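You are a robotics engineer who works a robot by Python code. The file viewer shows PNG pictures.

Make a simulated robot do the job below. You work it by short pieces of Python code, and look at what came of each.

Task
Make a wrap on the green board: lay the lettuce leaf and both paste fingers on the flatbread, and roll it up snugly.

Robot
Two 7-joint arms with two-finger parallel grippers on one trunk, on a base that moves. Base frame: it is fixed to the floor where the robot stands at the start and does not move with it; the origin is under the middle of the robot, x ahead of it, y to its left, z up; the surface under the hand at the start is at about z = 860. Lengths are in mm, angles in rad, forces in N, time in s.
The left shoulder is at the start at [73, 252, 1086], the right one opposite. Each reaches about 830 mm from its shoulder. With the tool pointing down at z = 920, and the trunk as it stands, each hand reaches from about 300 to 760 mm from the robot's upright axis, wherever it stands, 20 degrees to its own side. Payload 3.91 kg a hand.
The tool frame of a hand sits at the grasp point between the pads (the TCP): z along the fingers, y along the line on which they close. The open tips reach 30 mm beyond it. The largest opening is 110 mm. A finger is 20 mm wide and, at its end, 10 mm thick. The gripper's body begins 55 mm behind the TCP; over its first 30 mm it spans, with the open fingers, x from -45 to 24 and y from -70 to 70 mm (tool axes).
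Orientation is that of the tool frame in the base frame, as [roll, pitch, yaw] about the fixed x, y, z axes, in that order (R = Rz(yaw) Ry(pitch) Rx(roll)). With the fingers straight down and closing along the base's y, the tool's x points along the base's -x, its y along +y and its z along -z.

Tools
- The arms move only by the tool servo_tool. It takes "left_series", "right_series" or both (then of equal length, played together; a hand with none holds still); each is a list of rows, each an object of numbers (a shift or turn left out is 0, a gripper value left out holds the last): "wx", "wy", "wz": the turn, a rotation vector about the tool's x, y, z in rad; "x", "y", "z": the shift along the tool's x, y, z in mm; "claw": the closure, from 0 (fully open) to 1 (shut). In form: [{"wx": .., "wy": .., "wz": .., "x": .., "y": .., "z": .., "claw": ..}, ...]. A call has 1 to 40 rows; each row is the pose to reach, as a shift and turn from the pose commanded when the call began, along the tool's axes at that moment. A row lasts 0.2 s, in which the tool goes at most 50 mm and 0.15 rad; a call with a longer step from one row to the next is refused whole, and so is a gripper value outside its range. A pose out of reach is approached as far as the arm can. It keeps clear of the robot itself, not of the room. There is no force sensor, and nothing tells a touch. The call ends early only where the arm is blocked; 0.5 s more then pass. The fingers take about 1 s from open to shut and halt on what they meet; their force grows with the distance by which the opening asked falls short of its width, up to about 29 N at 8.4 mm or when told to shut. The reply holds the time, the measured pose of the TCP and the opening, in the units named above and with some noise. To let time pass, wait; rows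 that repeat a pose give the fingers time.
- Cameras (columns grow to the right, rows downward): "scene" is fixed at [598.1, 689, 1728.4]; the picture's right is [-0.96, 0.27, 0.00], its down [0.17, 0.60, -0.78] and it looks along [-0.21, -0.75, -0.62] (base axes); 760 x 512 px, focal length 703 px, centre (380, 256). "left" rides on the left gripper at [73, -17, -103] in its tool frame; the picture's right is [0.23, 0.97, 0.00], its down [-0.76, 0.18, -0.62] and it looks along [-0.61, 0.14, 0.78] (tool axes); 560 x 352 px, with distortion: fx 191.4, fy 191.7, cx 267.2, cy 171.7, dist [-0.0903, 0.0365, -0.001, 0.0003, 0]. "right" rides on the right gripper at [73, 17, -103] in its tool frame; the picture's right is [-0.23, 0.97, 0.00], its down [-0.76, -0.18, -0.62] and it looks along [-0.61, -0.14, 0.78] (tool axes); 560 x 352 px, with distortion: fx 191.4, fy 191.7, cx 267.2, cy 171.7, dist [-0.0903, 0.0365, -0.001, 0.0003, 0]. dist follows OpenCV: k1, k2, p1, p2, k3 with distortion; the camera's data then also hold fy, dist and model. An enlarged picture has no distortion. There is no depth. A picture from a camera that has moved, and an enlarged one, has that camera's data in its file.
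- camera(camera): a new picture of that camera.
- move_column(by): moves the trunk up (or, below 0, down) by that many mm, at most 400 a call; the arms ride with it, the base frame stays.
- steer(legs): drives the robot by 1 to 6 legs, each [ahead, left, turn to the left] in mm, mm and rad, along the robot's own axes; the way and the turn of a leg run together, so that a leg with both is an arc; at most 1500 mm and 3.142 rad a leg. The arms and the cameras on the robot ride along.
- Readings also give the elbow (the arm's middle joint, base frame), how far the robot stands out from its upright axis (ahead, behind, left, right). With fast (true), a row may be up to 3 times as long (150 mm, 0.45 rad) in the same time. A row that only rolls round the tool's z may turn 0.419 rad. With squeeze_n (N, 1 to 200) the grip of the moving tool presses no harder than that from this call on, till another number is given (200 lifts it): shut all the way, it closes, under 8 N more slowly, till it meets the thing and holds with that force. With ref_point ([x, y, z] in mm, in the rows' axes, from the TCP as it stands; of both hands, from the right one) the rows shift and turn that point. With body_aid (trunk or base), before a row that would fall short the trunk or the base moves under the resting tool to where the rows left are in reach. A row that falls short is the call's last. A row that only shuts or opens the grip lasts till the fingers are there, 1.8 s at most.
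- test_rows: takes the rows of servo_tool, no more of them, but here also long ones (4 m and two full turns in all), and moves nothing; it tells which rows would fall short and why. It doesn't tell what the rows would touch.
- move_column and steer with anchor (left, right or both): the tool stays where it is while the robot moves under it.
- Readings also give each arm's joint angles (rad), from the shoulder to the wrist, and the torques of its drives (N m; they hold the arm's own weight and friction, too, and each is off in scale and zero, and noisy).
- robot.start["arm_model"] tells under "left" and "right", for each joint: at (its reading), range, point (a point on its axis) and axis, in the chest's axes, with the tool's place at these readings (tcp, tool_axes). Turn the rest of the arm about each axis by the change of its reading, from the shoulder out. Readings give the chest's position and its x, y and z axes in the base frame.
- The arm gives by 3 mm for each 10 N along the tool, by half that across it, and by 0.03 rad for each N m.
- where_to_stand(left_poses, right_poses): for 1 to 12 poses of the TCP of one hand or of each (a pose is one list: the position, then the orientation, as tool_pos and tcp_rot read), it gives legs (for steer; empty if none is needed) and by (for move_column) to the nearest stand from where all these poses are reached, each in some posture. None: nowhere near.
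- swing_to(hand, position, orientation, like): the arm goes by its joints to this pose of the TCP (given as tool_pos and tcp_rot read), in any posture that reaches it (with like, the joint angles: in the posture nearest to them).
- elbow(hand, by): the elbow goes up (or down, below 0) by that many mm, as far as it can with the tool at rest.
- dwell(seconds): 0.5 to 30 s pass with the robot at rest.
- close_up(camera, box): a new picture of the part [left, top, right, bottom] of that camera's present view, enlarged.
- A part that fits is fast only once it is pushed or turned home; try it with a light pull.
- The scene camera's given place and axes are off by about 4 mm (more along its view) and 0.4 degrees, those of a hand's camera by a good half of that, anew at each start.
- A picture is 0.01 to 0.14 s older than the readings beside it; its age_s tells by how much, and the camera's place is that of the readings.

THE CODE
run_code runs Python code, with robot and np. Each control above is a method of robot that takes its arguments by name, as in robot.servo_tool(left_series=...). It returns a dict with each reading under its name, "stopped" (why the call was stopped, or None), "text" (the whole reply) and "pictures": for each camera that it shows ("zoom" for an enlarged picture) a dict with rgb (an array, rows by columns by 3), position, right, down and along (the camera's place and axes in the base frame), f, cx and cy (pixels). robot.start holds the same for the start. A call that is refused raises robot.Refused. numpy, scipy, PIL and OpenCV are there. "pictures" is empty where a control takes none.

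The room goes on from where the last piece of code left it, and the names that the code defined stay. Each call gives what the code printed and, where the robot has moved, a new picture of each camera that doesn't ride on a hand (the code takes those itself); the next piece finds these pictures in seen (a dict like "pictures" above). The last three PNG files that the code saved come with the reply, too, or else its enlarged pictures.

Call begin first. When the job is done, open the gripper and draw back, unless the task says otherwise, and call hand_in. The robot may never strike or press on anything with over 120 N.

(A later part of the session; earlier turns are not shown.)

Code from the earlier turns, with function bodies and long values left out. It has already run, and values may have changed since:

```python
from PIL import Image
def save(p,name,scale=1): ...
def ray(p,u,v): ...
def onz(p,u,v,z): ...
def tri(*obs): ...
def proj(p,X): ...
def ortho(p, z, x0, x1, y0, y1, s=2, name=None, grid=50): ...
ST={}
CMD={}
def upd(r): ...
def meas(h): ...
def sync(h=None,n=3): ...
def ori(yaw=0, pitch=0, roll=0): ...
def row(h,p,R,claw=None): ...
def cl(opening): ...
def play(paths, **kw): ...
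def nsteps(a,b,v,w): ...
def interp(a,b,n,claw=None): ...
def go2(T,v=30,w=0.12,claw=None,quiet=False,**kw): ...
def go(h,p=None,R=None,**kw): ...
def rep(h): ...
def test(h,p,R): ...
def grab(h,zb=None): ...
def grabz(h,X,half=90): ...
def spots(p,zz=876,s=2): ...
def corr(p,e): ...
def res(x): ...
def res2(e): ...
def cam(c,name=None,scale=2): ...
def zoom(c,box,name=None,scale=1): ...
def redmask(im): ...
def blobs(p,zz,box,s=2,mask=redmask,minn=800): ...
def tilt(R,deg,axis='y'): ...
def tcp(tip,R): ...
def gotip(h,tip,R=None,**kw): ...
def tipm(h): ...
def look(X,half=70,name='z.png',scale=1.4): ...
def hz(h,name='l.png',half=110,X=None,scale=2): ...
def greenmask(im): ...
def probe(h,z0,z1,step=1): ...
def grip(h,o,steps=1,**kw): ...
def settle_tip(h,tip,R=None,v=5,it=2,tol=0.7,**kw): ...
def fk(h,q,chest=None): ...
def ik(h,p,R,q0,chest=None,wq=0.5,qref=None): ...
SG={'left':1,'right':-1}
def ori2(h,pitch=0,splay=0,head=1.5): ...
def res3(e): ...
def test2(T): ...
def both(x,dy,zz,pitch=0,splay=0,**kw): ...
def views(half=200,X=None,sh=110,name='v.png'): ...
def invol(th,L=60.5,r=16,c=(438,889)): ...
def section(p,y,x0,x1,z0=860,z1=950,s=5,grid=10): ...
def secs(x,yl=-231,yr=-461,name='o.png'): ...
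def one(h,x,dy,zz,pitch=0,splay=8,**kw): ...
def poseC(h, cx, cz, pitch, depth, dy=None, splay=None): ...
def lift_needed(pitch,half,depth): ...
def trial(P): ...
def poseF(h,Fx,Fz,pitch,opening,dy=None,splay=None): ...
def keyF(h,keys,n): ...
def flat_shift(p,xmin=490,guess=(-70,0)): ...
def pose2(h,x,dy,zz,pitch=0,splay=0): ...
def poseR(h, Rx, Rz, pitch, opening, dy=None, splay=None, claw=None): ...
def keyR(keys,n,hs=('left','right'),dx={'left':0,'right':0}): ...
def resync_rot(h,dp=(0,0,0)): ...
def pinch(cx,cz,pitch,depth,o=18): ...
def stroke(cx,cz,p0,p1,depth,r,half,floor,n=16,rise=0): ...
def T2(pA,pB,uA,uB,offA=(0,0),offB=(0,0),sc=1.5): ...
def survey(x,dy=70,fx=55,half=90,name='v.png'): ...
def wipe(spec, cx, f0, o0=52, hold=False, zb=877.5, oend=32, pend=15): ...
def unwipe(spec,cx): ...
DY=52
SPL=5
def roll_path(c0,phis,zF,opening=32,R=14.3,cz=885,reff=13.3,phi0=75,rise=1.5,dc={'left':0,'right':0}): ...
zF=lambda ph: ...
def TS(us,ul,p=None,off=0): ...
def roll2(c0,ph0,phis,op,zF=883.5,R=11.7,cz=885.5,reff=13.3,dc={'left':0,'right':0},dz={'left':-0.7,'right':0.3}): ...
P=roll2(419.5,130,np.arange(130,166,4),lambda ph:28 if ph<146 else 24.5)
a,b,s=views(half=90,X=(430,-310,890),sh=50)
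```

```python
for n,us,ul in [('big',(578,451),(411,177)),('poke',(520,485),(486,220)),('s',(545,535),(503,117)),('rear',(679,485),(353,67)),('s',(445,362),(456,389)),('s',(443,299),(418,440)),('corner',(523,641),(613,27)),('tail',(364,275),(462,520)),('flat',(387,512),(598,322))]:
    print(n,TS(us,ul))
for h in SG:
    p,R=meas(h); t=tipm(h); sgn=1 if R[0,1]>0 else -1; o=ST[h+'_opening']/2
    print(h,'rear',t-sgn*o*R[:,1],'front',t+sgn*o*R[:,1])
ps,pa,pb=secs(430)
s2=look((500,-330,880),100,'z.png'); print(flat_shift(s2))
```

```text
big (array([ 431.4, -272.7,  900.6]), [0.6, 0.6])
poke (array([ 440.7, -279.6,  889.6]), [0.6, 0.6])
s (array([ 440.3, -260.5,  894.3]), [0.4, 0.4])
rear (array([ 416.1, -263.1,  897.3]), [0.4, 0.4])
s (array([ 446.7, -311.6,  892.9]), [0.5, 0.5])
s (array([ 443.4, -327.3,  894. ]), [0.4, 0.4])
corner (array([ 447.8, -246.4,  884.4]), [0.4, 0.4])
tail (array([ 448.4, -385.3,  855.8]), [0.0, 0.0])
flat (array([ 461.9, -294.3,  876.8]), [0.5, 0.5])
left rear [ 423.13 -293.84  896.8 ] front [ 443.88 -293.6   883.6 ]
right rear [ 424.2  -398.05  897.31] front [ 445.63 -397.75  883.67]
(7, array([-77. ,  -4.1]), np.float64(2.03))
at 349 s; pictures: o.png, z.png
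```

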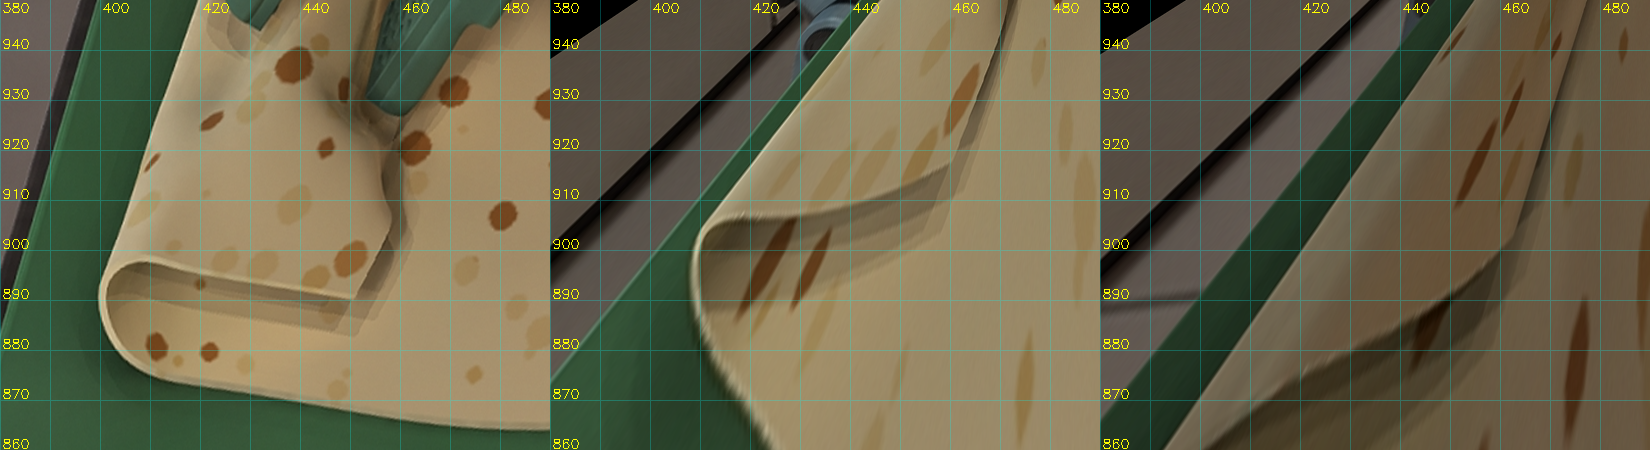

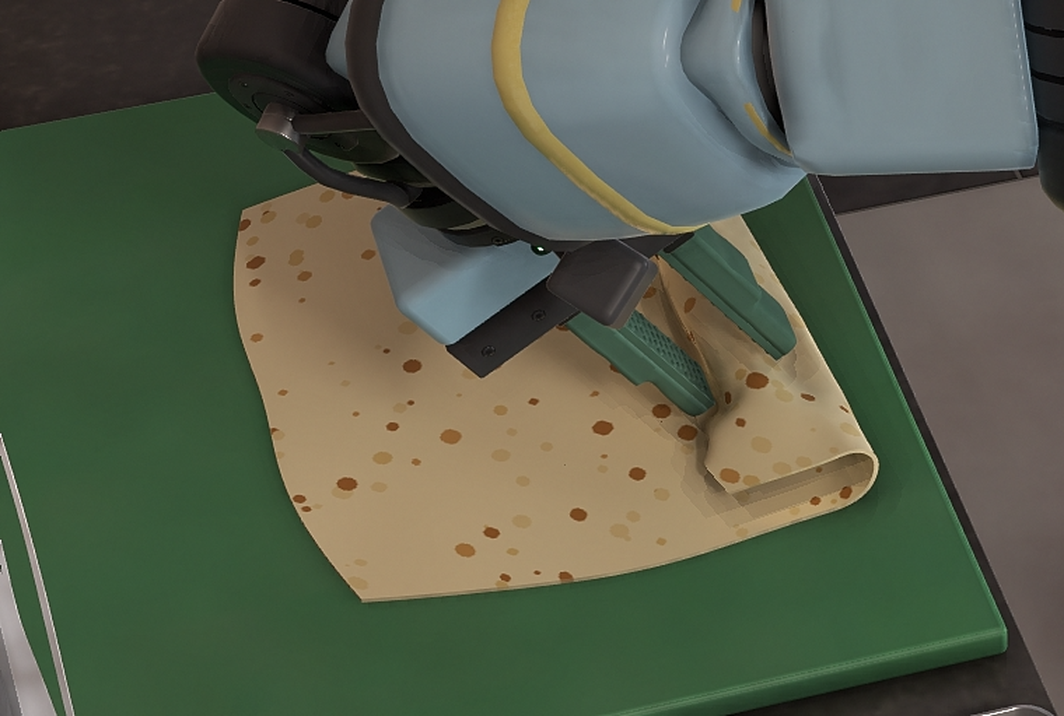

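```python
play(keyR([(424,896.5,32,25),(420,899,25,40),(418,915,15,50)],8))
a0,b0,a,b=survey(425)
s=look((435,-320,888),60)
Image.fromarray(np.hstack([ortho(a0,884,380,490,-400,-230,4.5,grid=10),ortho(b0,884,380,490,-460,-290,4.5,grid=10)])).save('o.png')
```

```text
at 355 s; pictures: scene, v.png, z.png, o.png
```

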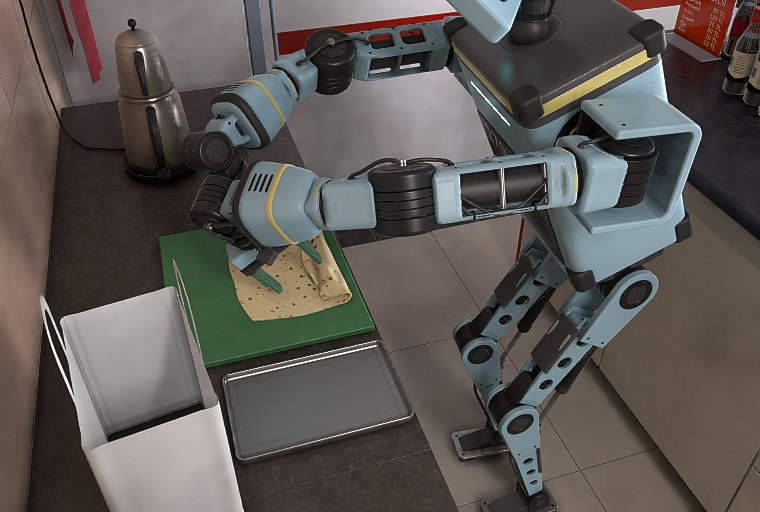

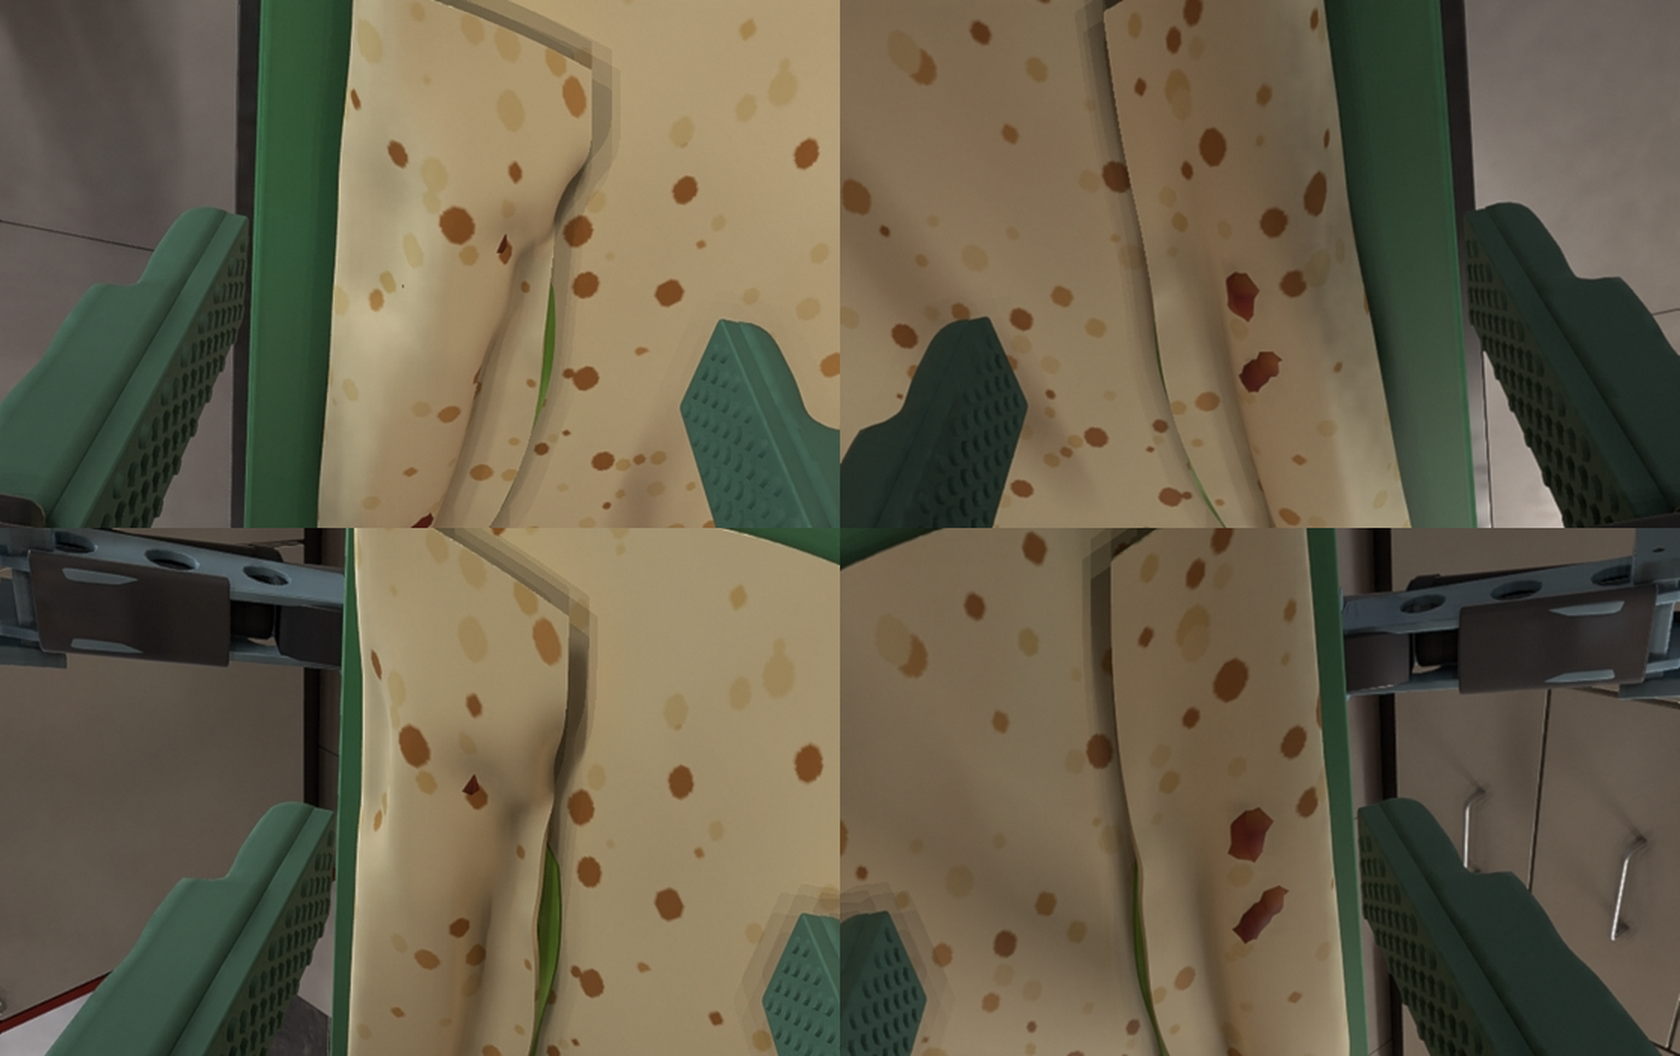

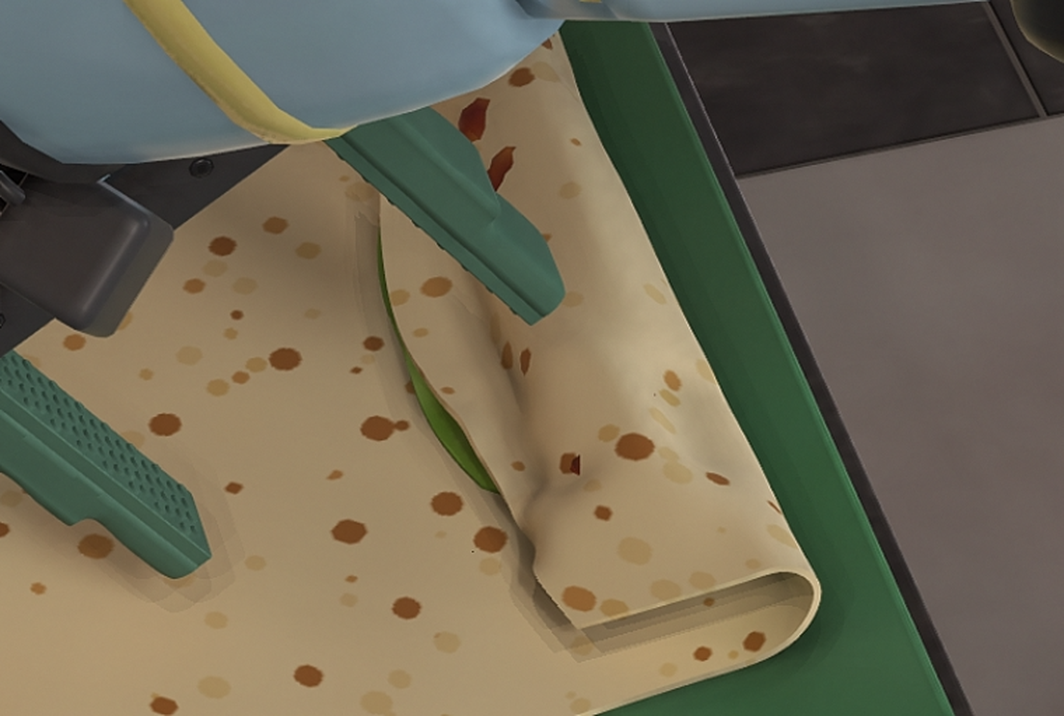

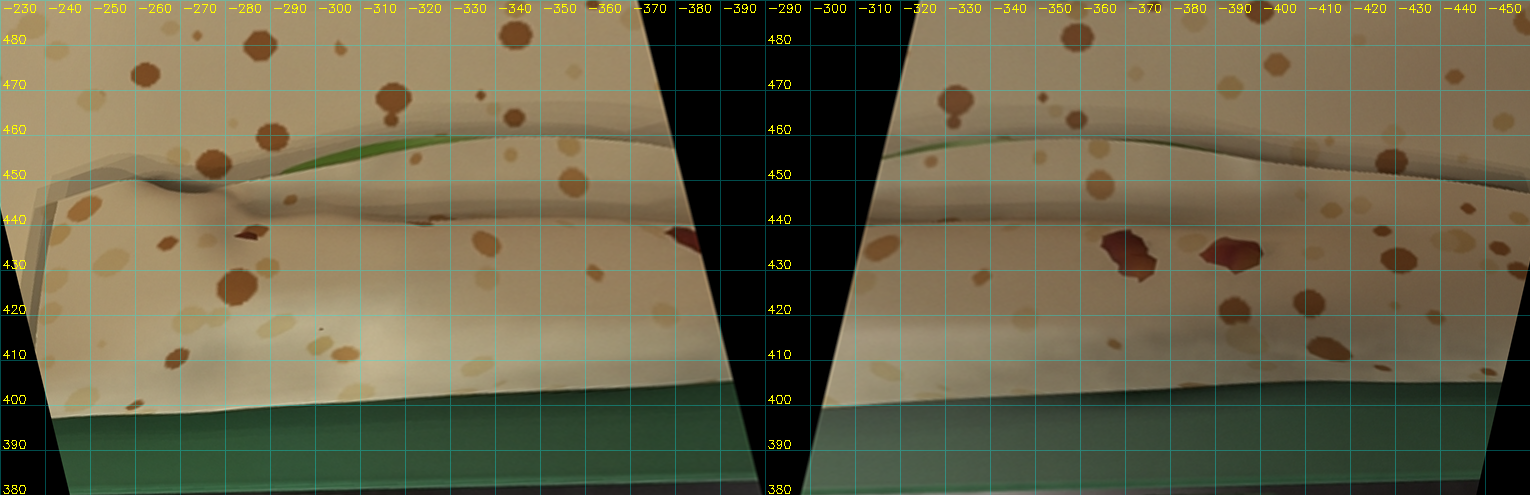

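```python
def posePin(xback,zz,y=-348,op=100):
    R=ori2('left',0,0,0.5); return tcp((xback+10+op/2,y,zz),R),R
def poseDrv(tx,tz,pitch=-32,y=-346,roll=0):
    R=ori(0.5,pitch,roll); return tcp((tx,y,tz),R),R
print(test2({'left':posePin(454,900)}))
print(test2({'right':poseDrv(400,940,-32,-470)}))
print(test2({'right':poseDrv(415,897)}))
print(test2({'left':posePin(454,878),'right':poseDrv(415,897)}))
print(test2({'left':posePin(454,878),'right':poseDrv(440,903)}))
print(ST['right_joint angles'])
for n,u1,u2 in [('edge spot',(525,287),(520,852)),('poke',(504,245),(471,786)),('s',(448,414),(427,959)),('big',(457,226),(414,746)),('tail',(533,384),(526,965)),('rear',(398,153),(376,664)),('flat',(586,285),(589,872))]:
    print('L',n,T2(a0,a,u1,u2,(0,0),(0,528)))
for n,u1,u2 in [('poke',(1241,296),(1250,835)),('zig',(1260,371),(1261,913)),('tail',(1207,401),(1184,978)),('s',(1212,147),(1231,680)),('s',(1273,222),(1293,742)),('s',(1293,283),(1307,802)),('tail',(1180,222),(1170,782)),('flat',(1062,296),(1046,903))]:
    print('R',n,T2(b0,b,u1,u2,(840,0),(840,528)))
```

```text
every row is in reach
every row is in reach
every row is in reach
every row is in reach
every row is in reach
[2.025, 0.051, -2.004, 0.749, 2.311, -1.744, -0.937]
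L edge spot (array([ 446.4, -296.7,  881.7]), [0.3, 0.3])
L poke (array([ 437. , -281. ,  892.3]), [0.3, 0.3])
L s (array([ 434.5, -329.5,  895.5]), [0.2, 0.2])
L big (array([ 425.4, -275.5,  898.6]), [0.2, 0.2])
L tail (array([ 456. , -324.1,  883.3]), [0.3, 0.3])
L rear (array([ 410.7, -264.4,  895.4]), [0.4, 0.4])
L flat (array([ 462.2, -296. ,  875.8]), [0.2, 0.2])
R poke (array([ 433.3, -395.8,  888.9]), [0.4, 0.4])
R zig (array([ 433.1, -373.4,  888.8]), [0.2, 0.2])
R tail (array([ 450.8, -356.2,  874.8]), [0.3, 0.3])
R s (array([ 432. , -431.4,  887.7]), [0.6, 0.6])
R s (array([ 422.4, -415.2,  894. ]), [0.5, 0.5])
R s (array([ 420.6, -400.2,  895. ]), [0.4, 0.4])
R tail (array([ 444.4, -411.1,  876.4]), [0.5, 0.5])
R flat (array([ 480.3, -395.1,  870.4]), [0.4, 0.4])
at 355 s; pictures: scene
```

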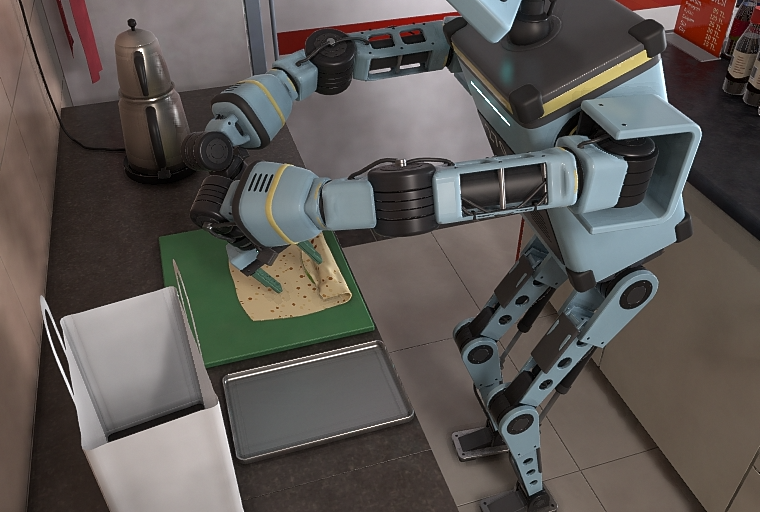

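```python
go2({'left':pose2('left',510,70,930,0,0),'right':pose2('right',440,130,950,0,4)},v=15,w=0.1,claw={'left':cl(100),'right':cl(80)},quiet=True,squeeze_n=30)
go('right',*poseDrv(395,945,-32,-470),v=15,w=0.12,quiet=True)
go('left',*posePin(454,905),v=15)
go('left',*posePin(454,884),v=5)
for zz in (881,879,877.5,876,875):
    go('left',*posePin(454,zz),quiet=True); print(zz,tipm('left'),ST['left_joint torques'][0])
go('right',*poseDrv(395,930,-32),v=12)
a=hz('left','l.png',half=130,X=(450,-346,885)); b=hz('right','r.png',half=170,X=(430,-346,885)); s=look((440,-330,888),70)
```

```text
left pos [ 514.1 -347.9  936.6] err [0.1 0.1 1.6] rot err [-0.17  0.03 -0.14] open 99.4
left pos [ 514.8 -347.   914.6] err [0.8 1.  0.6] rot err [-0.34 -0.15 -0.26] open 99.4
881 [ 513.52 -348.68  881.2 ] 20.85
879 [ 514.22 -348.08  879.7 ] 19.47
877.5 [ 516.12 -347.48  878.3 ] 20.04
876 [ 513.62 -347.48  877.4 ] 20.05
875 [ 514.02 -347.68  876.9 ] 18.82
right pos [ 378.9 -346.2  954.8] err [-0.2  -0.2  -0.64] rot err [ 0.05 -0.32  0.1 ] open 80.3
at 368 s; pictures: scene, l.png, r.png, z.png
```

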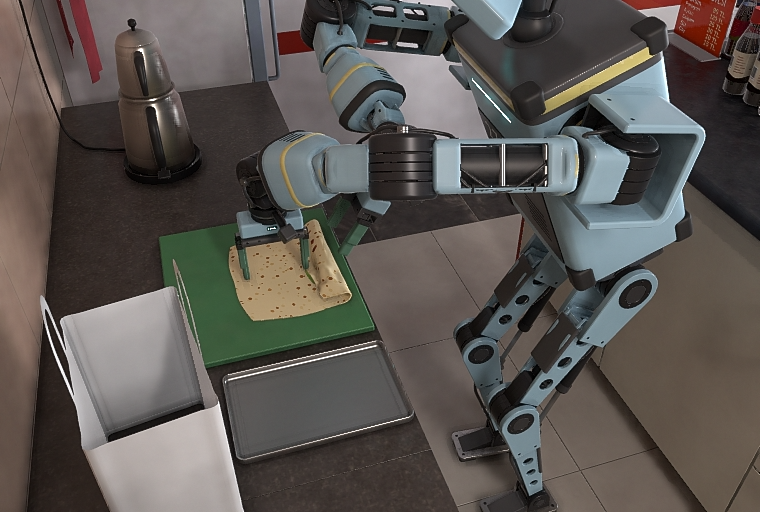

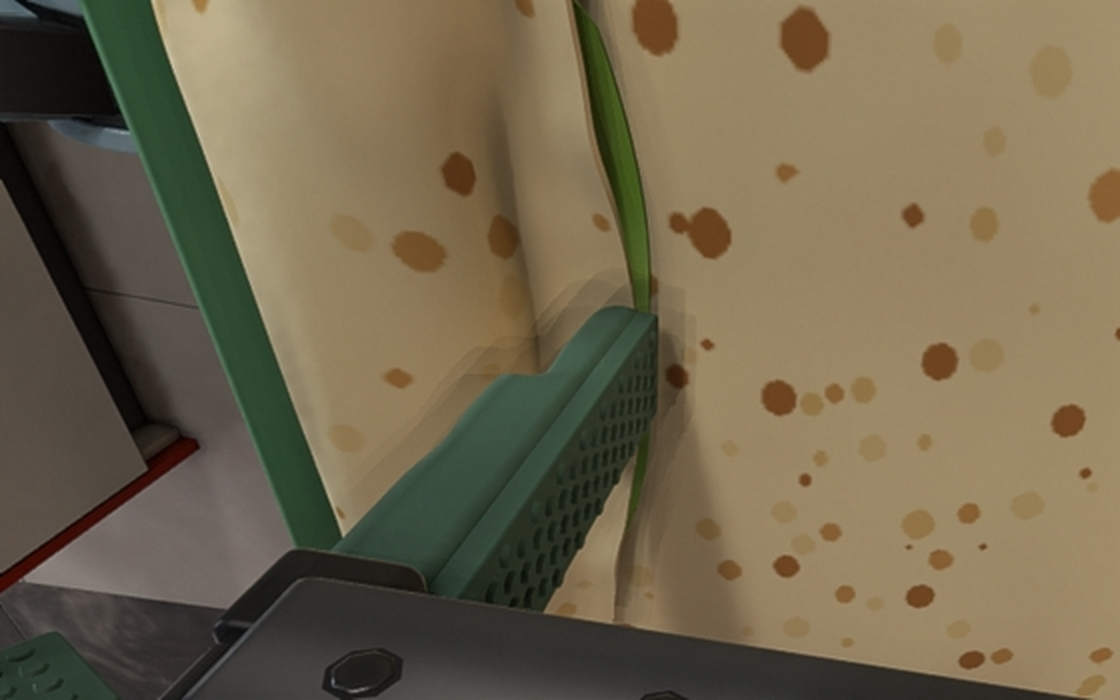

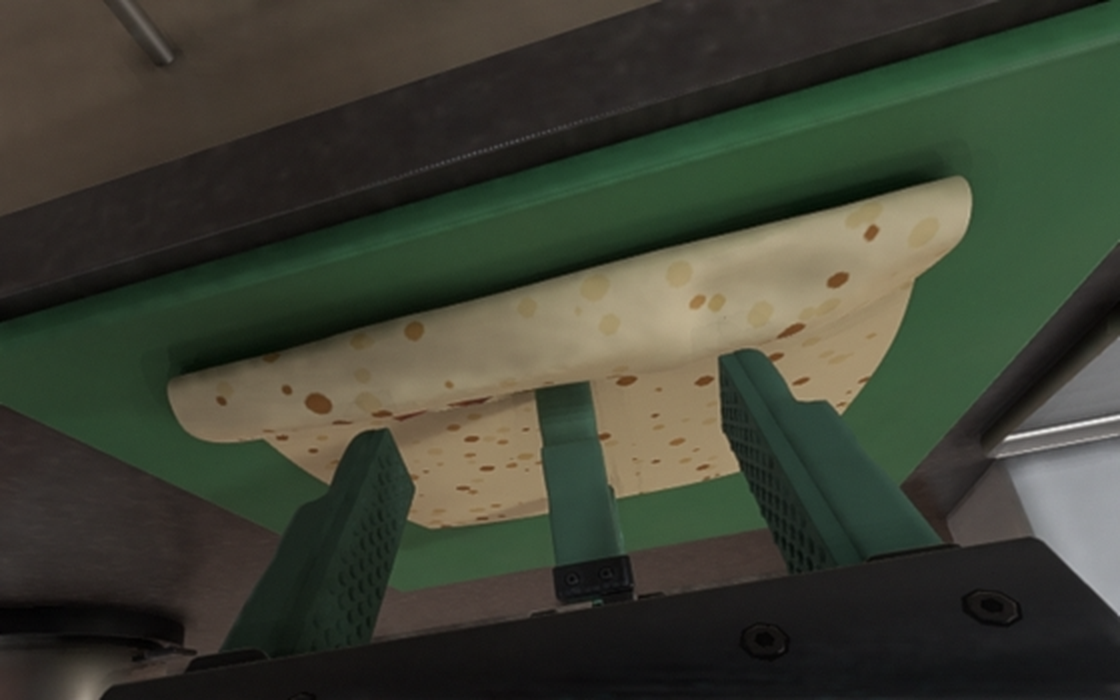

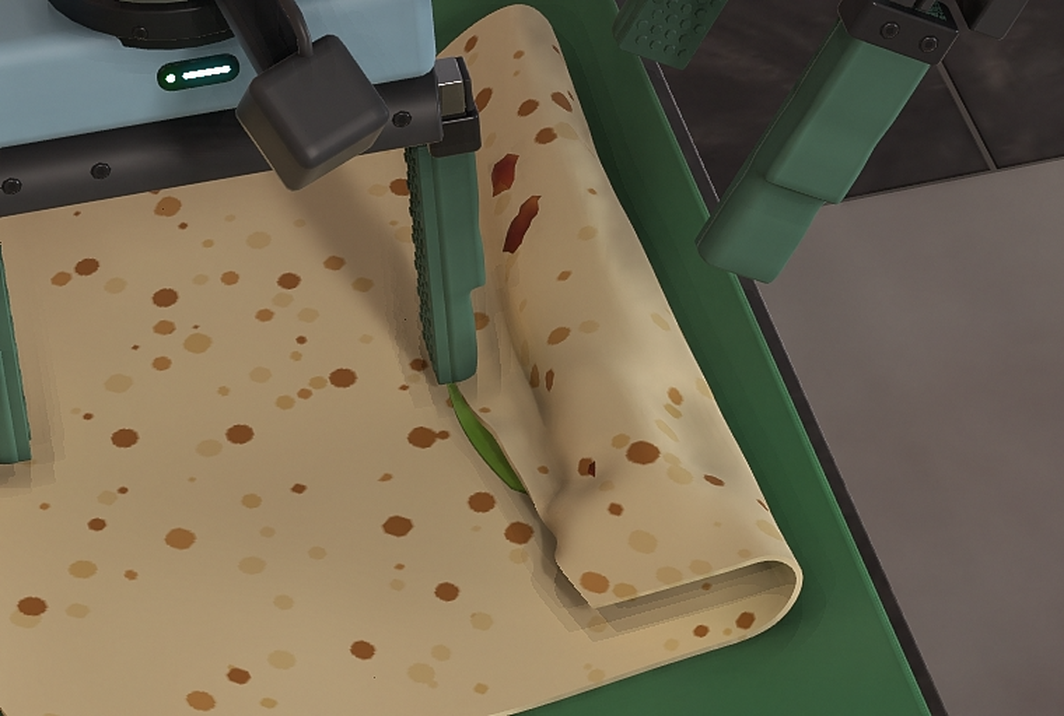

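```python
def drv(kx,kz,pitch=-32,v=2.5,**kw):
    p=np.radians(-pitch); go('right',*poseDrv(kx+10*np.cos(p),kz+10*np.sin(p),pitch),v=v,quiet=True,**kw)
    e=meas('right')[0]-CMD['right'][0]; print((kx,kz),'err',e.round(1),'tq',ST['right_joint torques'][:4],'pin',tipm('left').round(1))
drv(411,905,v=8); drv(411,894); drv(411.5,891.5)
drv(417,893); drv(422,894.5)
a=hz('left','l.png',half=130,X=(445,-320,885)); b=hz('right','r.png',half=170,X=(430,-346,885)); s=look((440,-310,888),55)
```

```text
(411, 905) err [ 0.4  0.3 -2.3] tq [13.94, 0.21, 8.22, -0.51] pin [ 513.8 -347.6  876.9]
(411, 894) err [-0.5 -1.3 -0.7] tq [13.39, 0.16, 7.83, -1.18] pin [ 513.8 -347.7  876.9]
(411.5, 891.5) err [ 0.1 -0.4  1.5] tq [12.52, 0.12, 7.01, -1.29] pin [ 513.7 -347.7  877. ]
(417, 893) err [-0.5 -0.4  0.3] tq [13.1, 1.08, 7.45, -1.2] pin [ 513.7 -347.7  877. ]
(422, 894.5) err [-0.8 -0.5 -1. ] tq [13.48, 0.96, 7.62, -1.58] pin [ 513.8 -347.7  877. ]
at 374 s; pictures: scene, l.png, r.png, z.png
```

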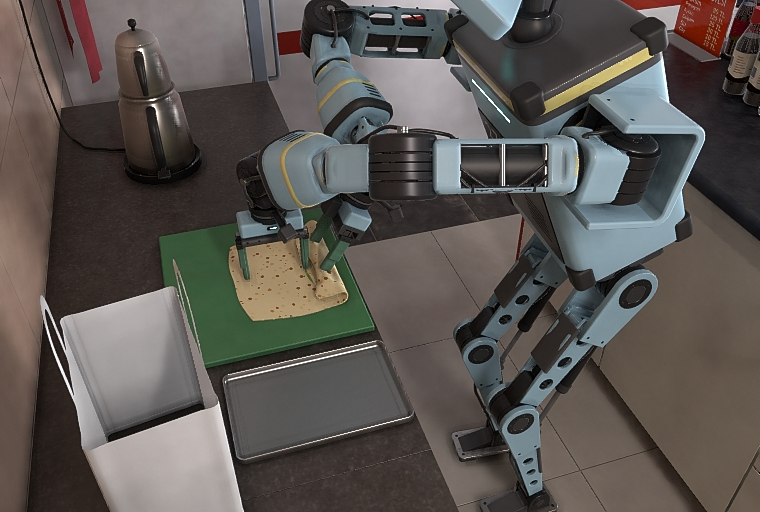

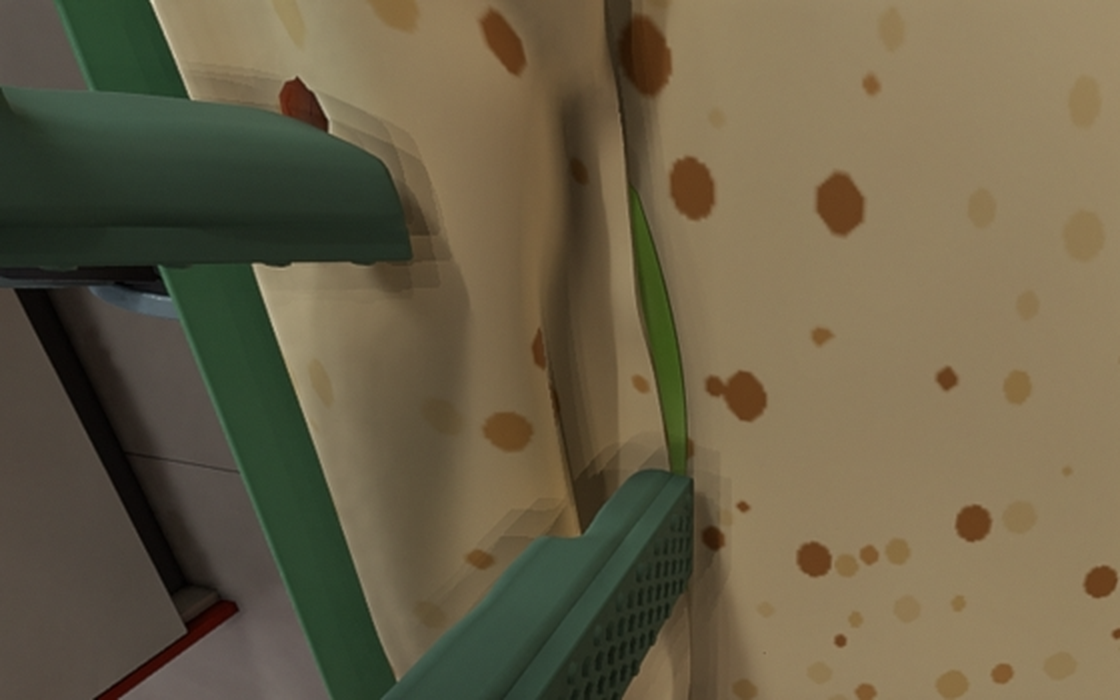

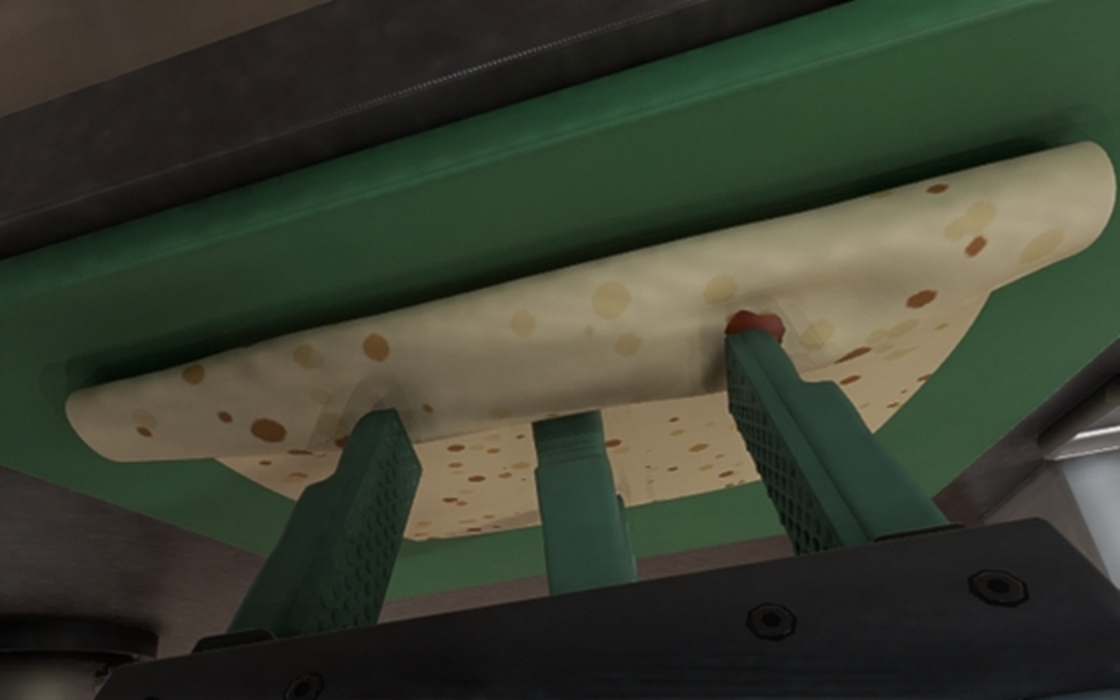

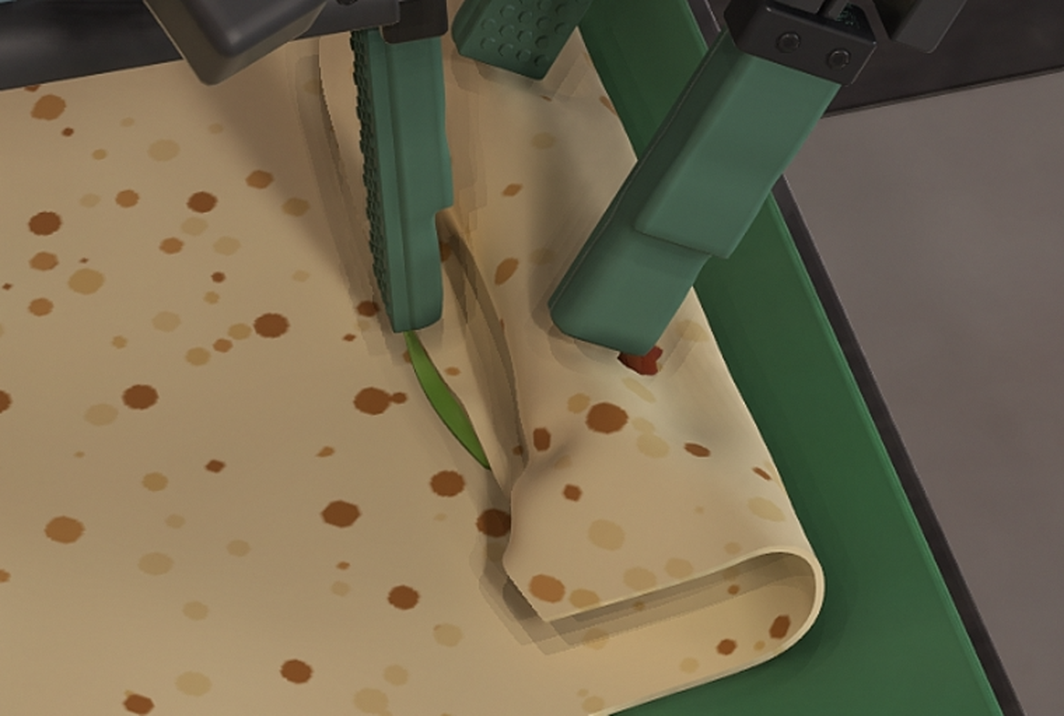

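```python
drv(426,894.5); drv(430,895.5); drv(434,896.5); drv(438,897.5)
a=hz('left','l.png',half=130,X=(445,-320,885)); b=hz('right','r.png',half=170,X=(430,-346,885)); s=look((440,-310,888),55)
```

```text
(426, 894.5) err [0.3 0.3 0.4] tq [12.62, 1.21, 6.83, -1.48] pin [ 513.7 -347.6  877. ]
(430, 895.5) err [ 0.5 -0.1 -0.5] tq [13.77, 0.54, 7.5, -1.77] pin [ 513.7 -347.6  877. ]
(434, 896.5) err [-0.1  0.   0.1] tq [13.81, 0.77, 7.37, -2.17] pin [ 513.8 -347.6  877. ]
(438, 897.5) err [1.  0.6 0.5] tq [12.68, 1.15, 6.43, -2.1] pin [ 513.7 -347.6  877. ]
at 377 s; pictures: scene, l.png, r.png, z.png
```

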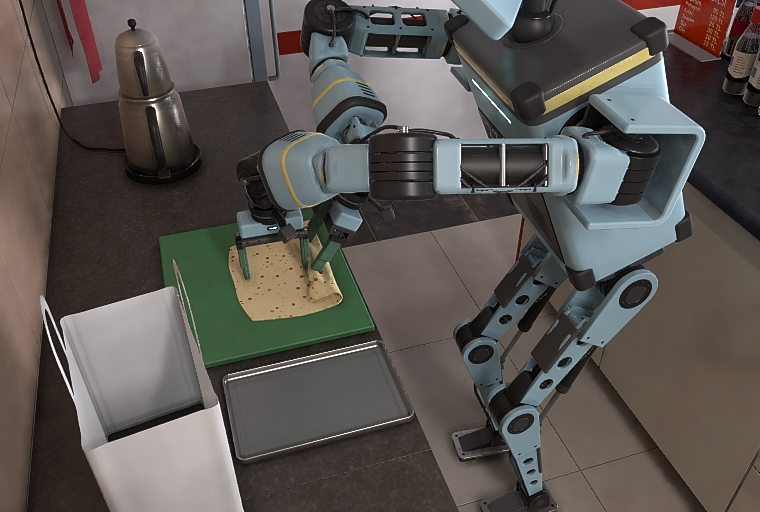

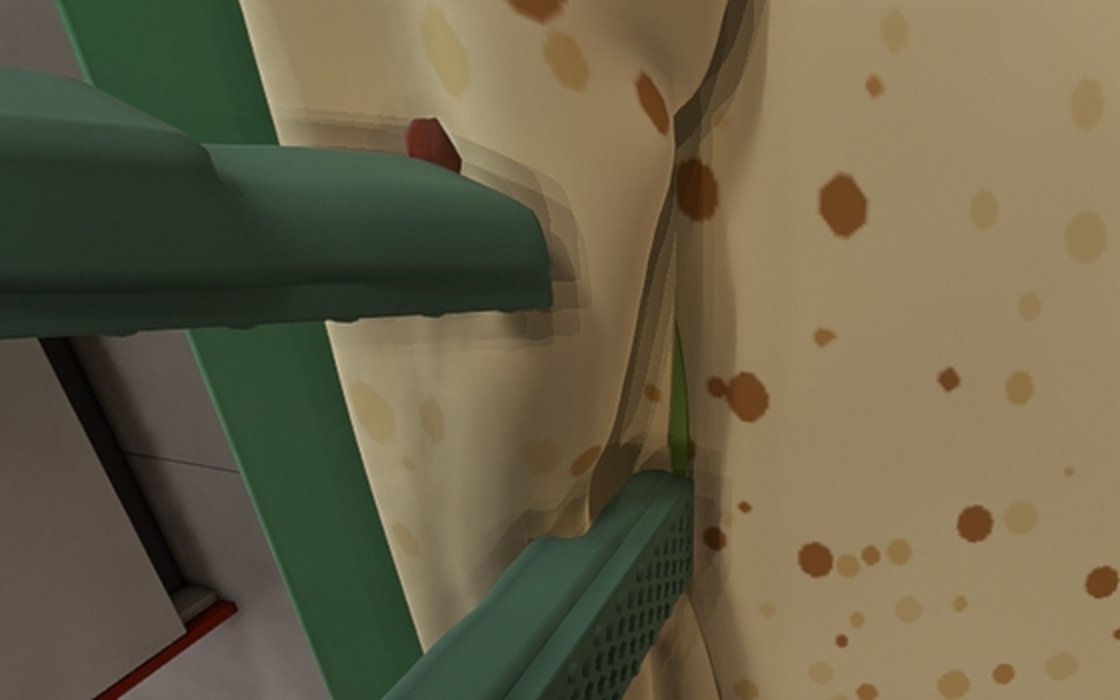

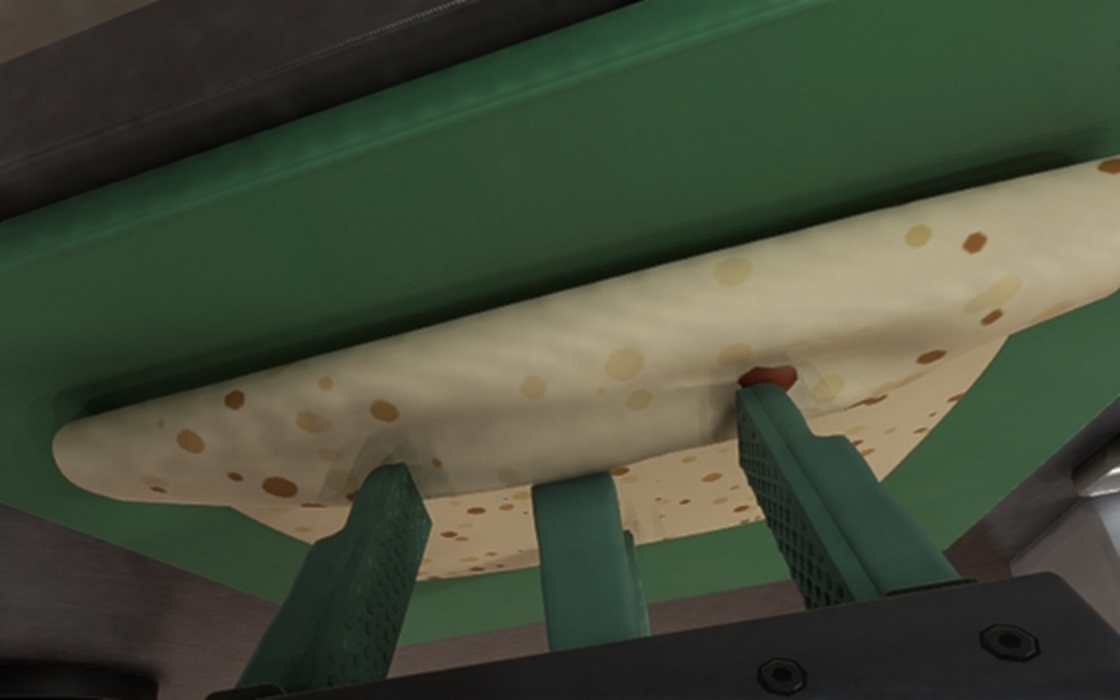

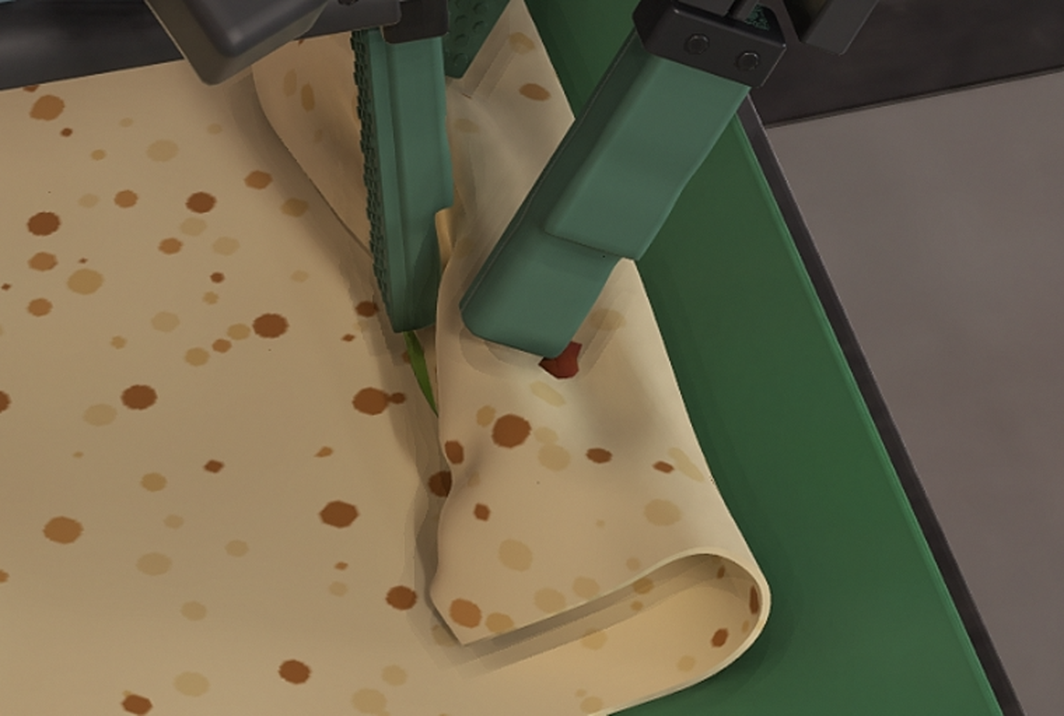

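```python
drv(442,897.5)
go('left',*posePin(454.5,880),v=2,quiet=True)
go('left',*posePin(470,884),v=4,quiet=True)
go('left',*posePin(485,905),v=8,quiet=True)
go('left',*pose2('left',545,40,925,25,4),v=10,w=0.07,claw=cl(100))
a=hz('left','l.png',half=150,X=(460,-346,885)); b=hz('right','r.png',half=190,X=(440,-346,885)); s=look((450,-330,888),70)
```

```text
(442, 897.5) err [0.7 0.8 2. ] tq [12.27, 0.9, 5.8, -2.29] pin [ 513.6 -347.6  877. ]
left pos [ 552.6 -316.1  949.1] err [ -4.31 -12.41  -3.02] rot err [ 0.77 -6.31 -0.7 ] open 99.9
at 383 s; pictures: scene, l.png, r.png, z.png
```

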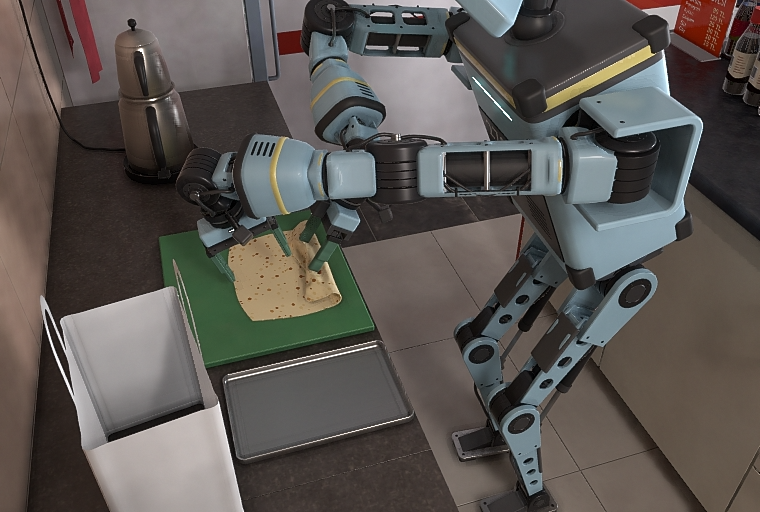

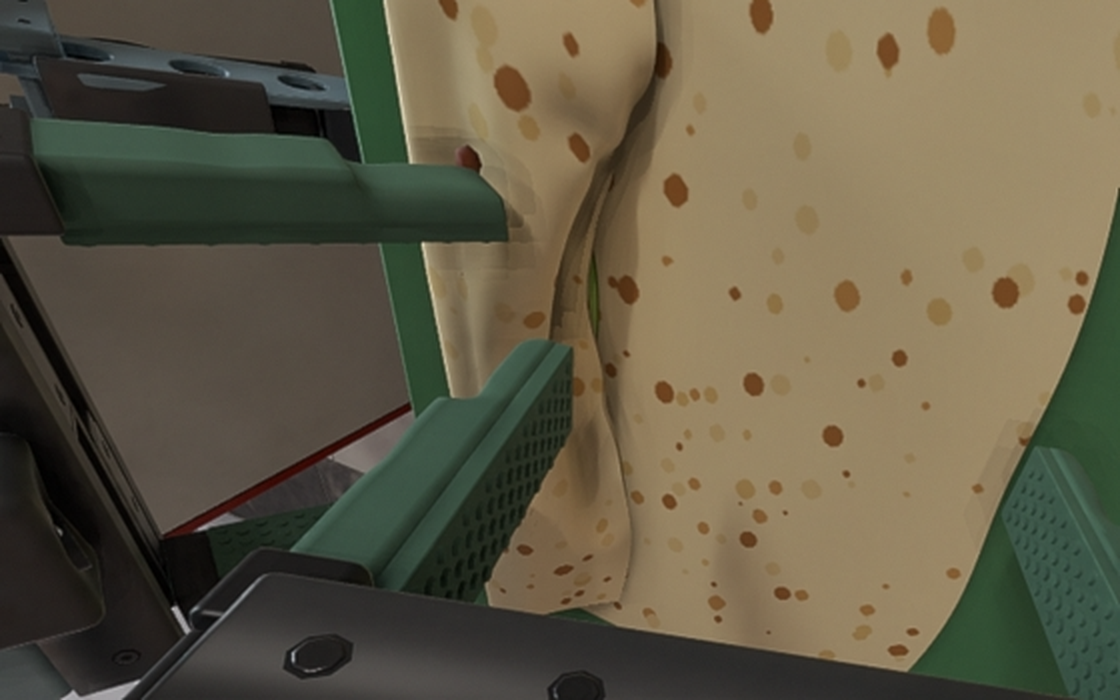

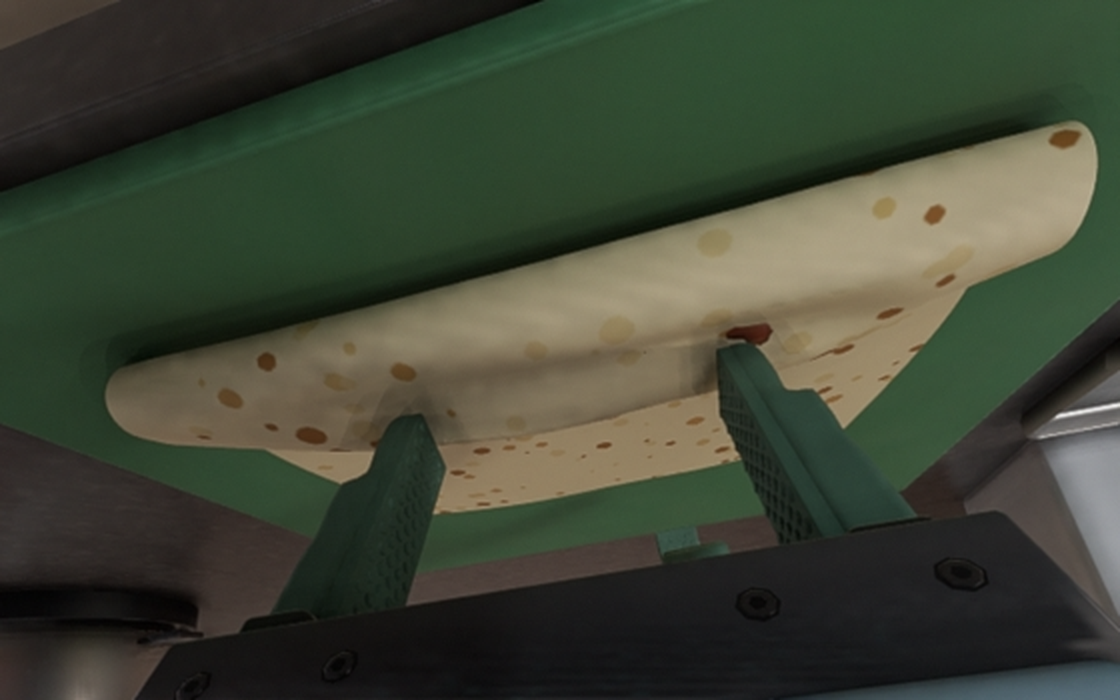

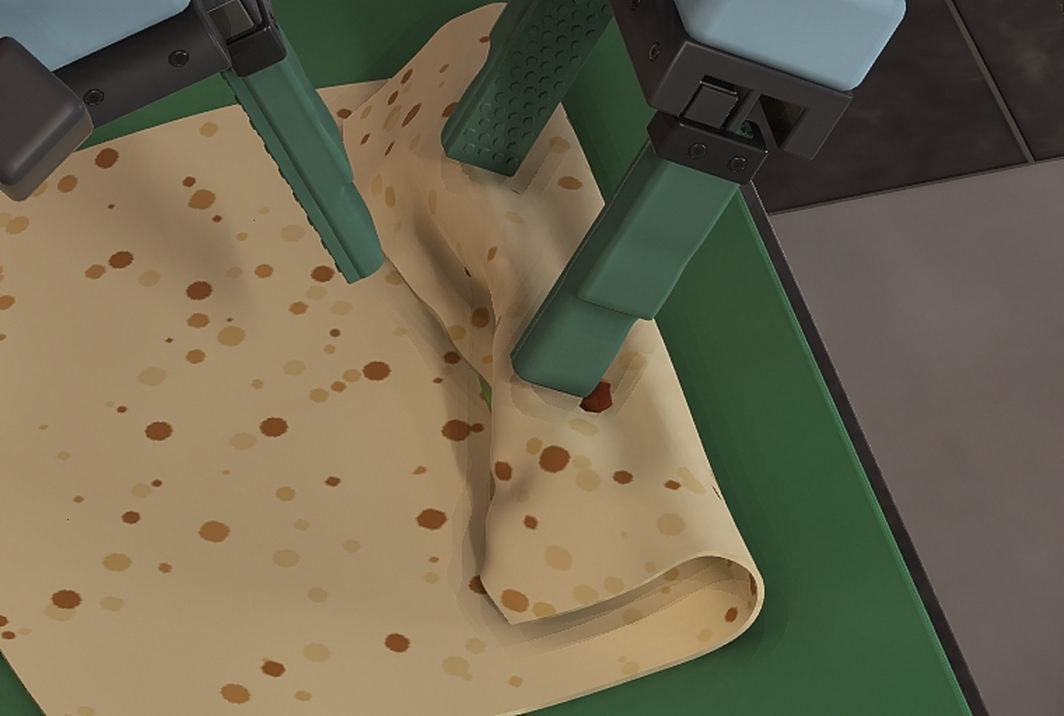

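```python
sync('left')
print(test2({'left':posePin(470,900,-412)}),test2({'left':posePin(455,876,-412)}))
go('left',*posePin(482,915,-412),v=12,w=0.06)
a=hz('left','l.png',half=110,X=(465,-410,885)); s=look((460,-400,885),45)
ortho(a,878,420,520,-470,-330,6,'o.png',grid=10);
```

```text
every row is in reach every row is in reach
left pos [ 542.3 -411.   944.9] err [ 0.3  1.  -0.1] rot err [-0.29  0.15  0.08] open 99.9
at 387 s; pictures: scene, l.png, z.png, o.png
```

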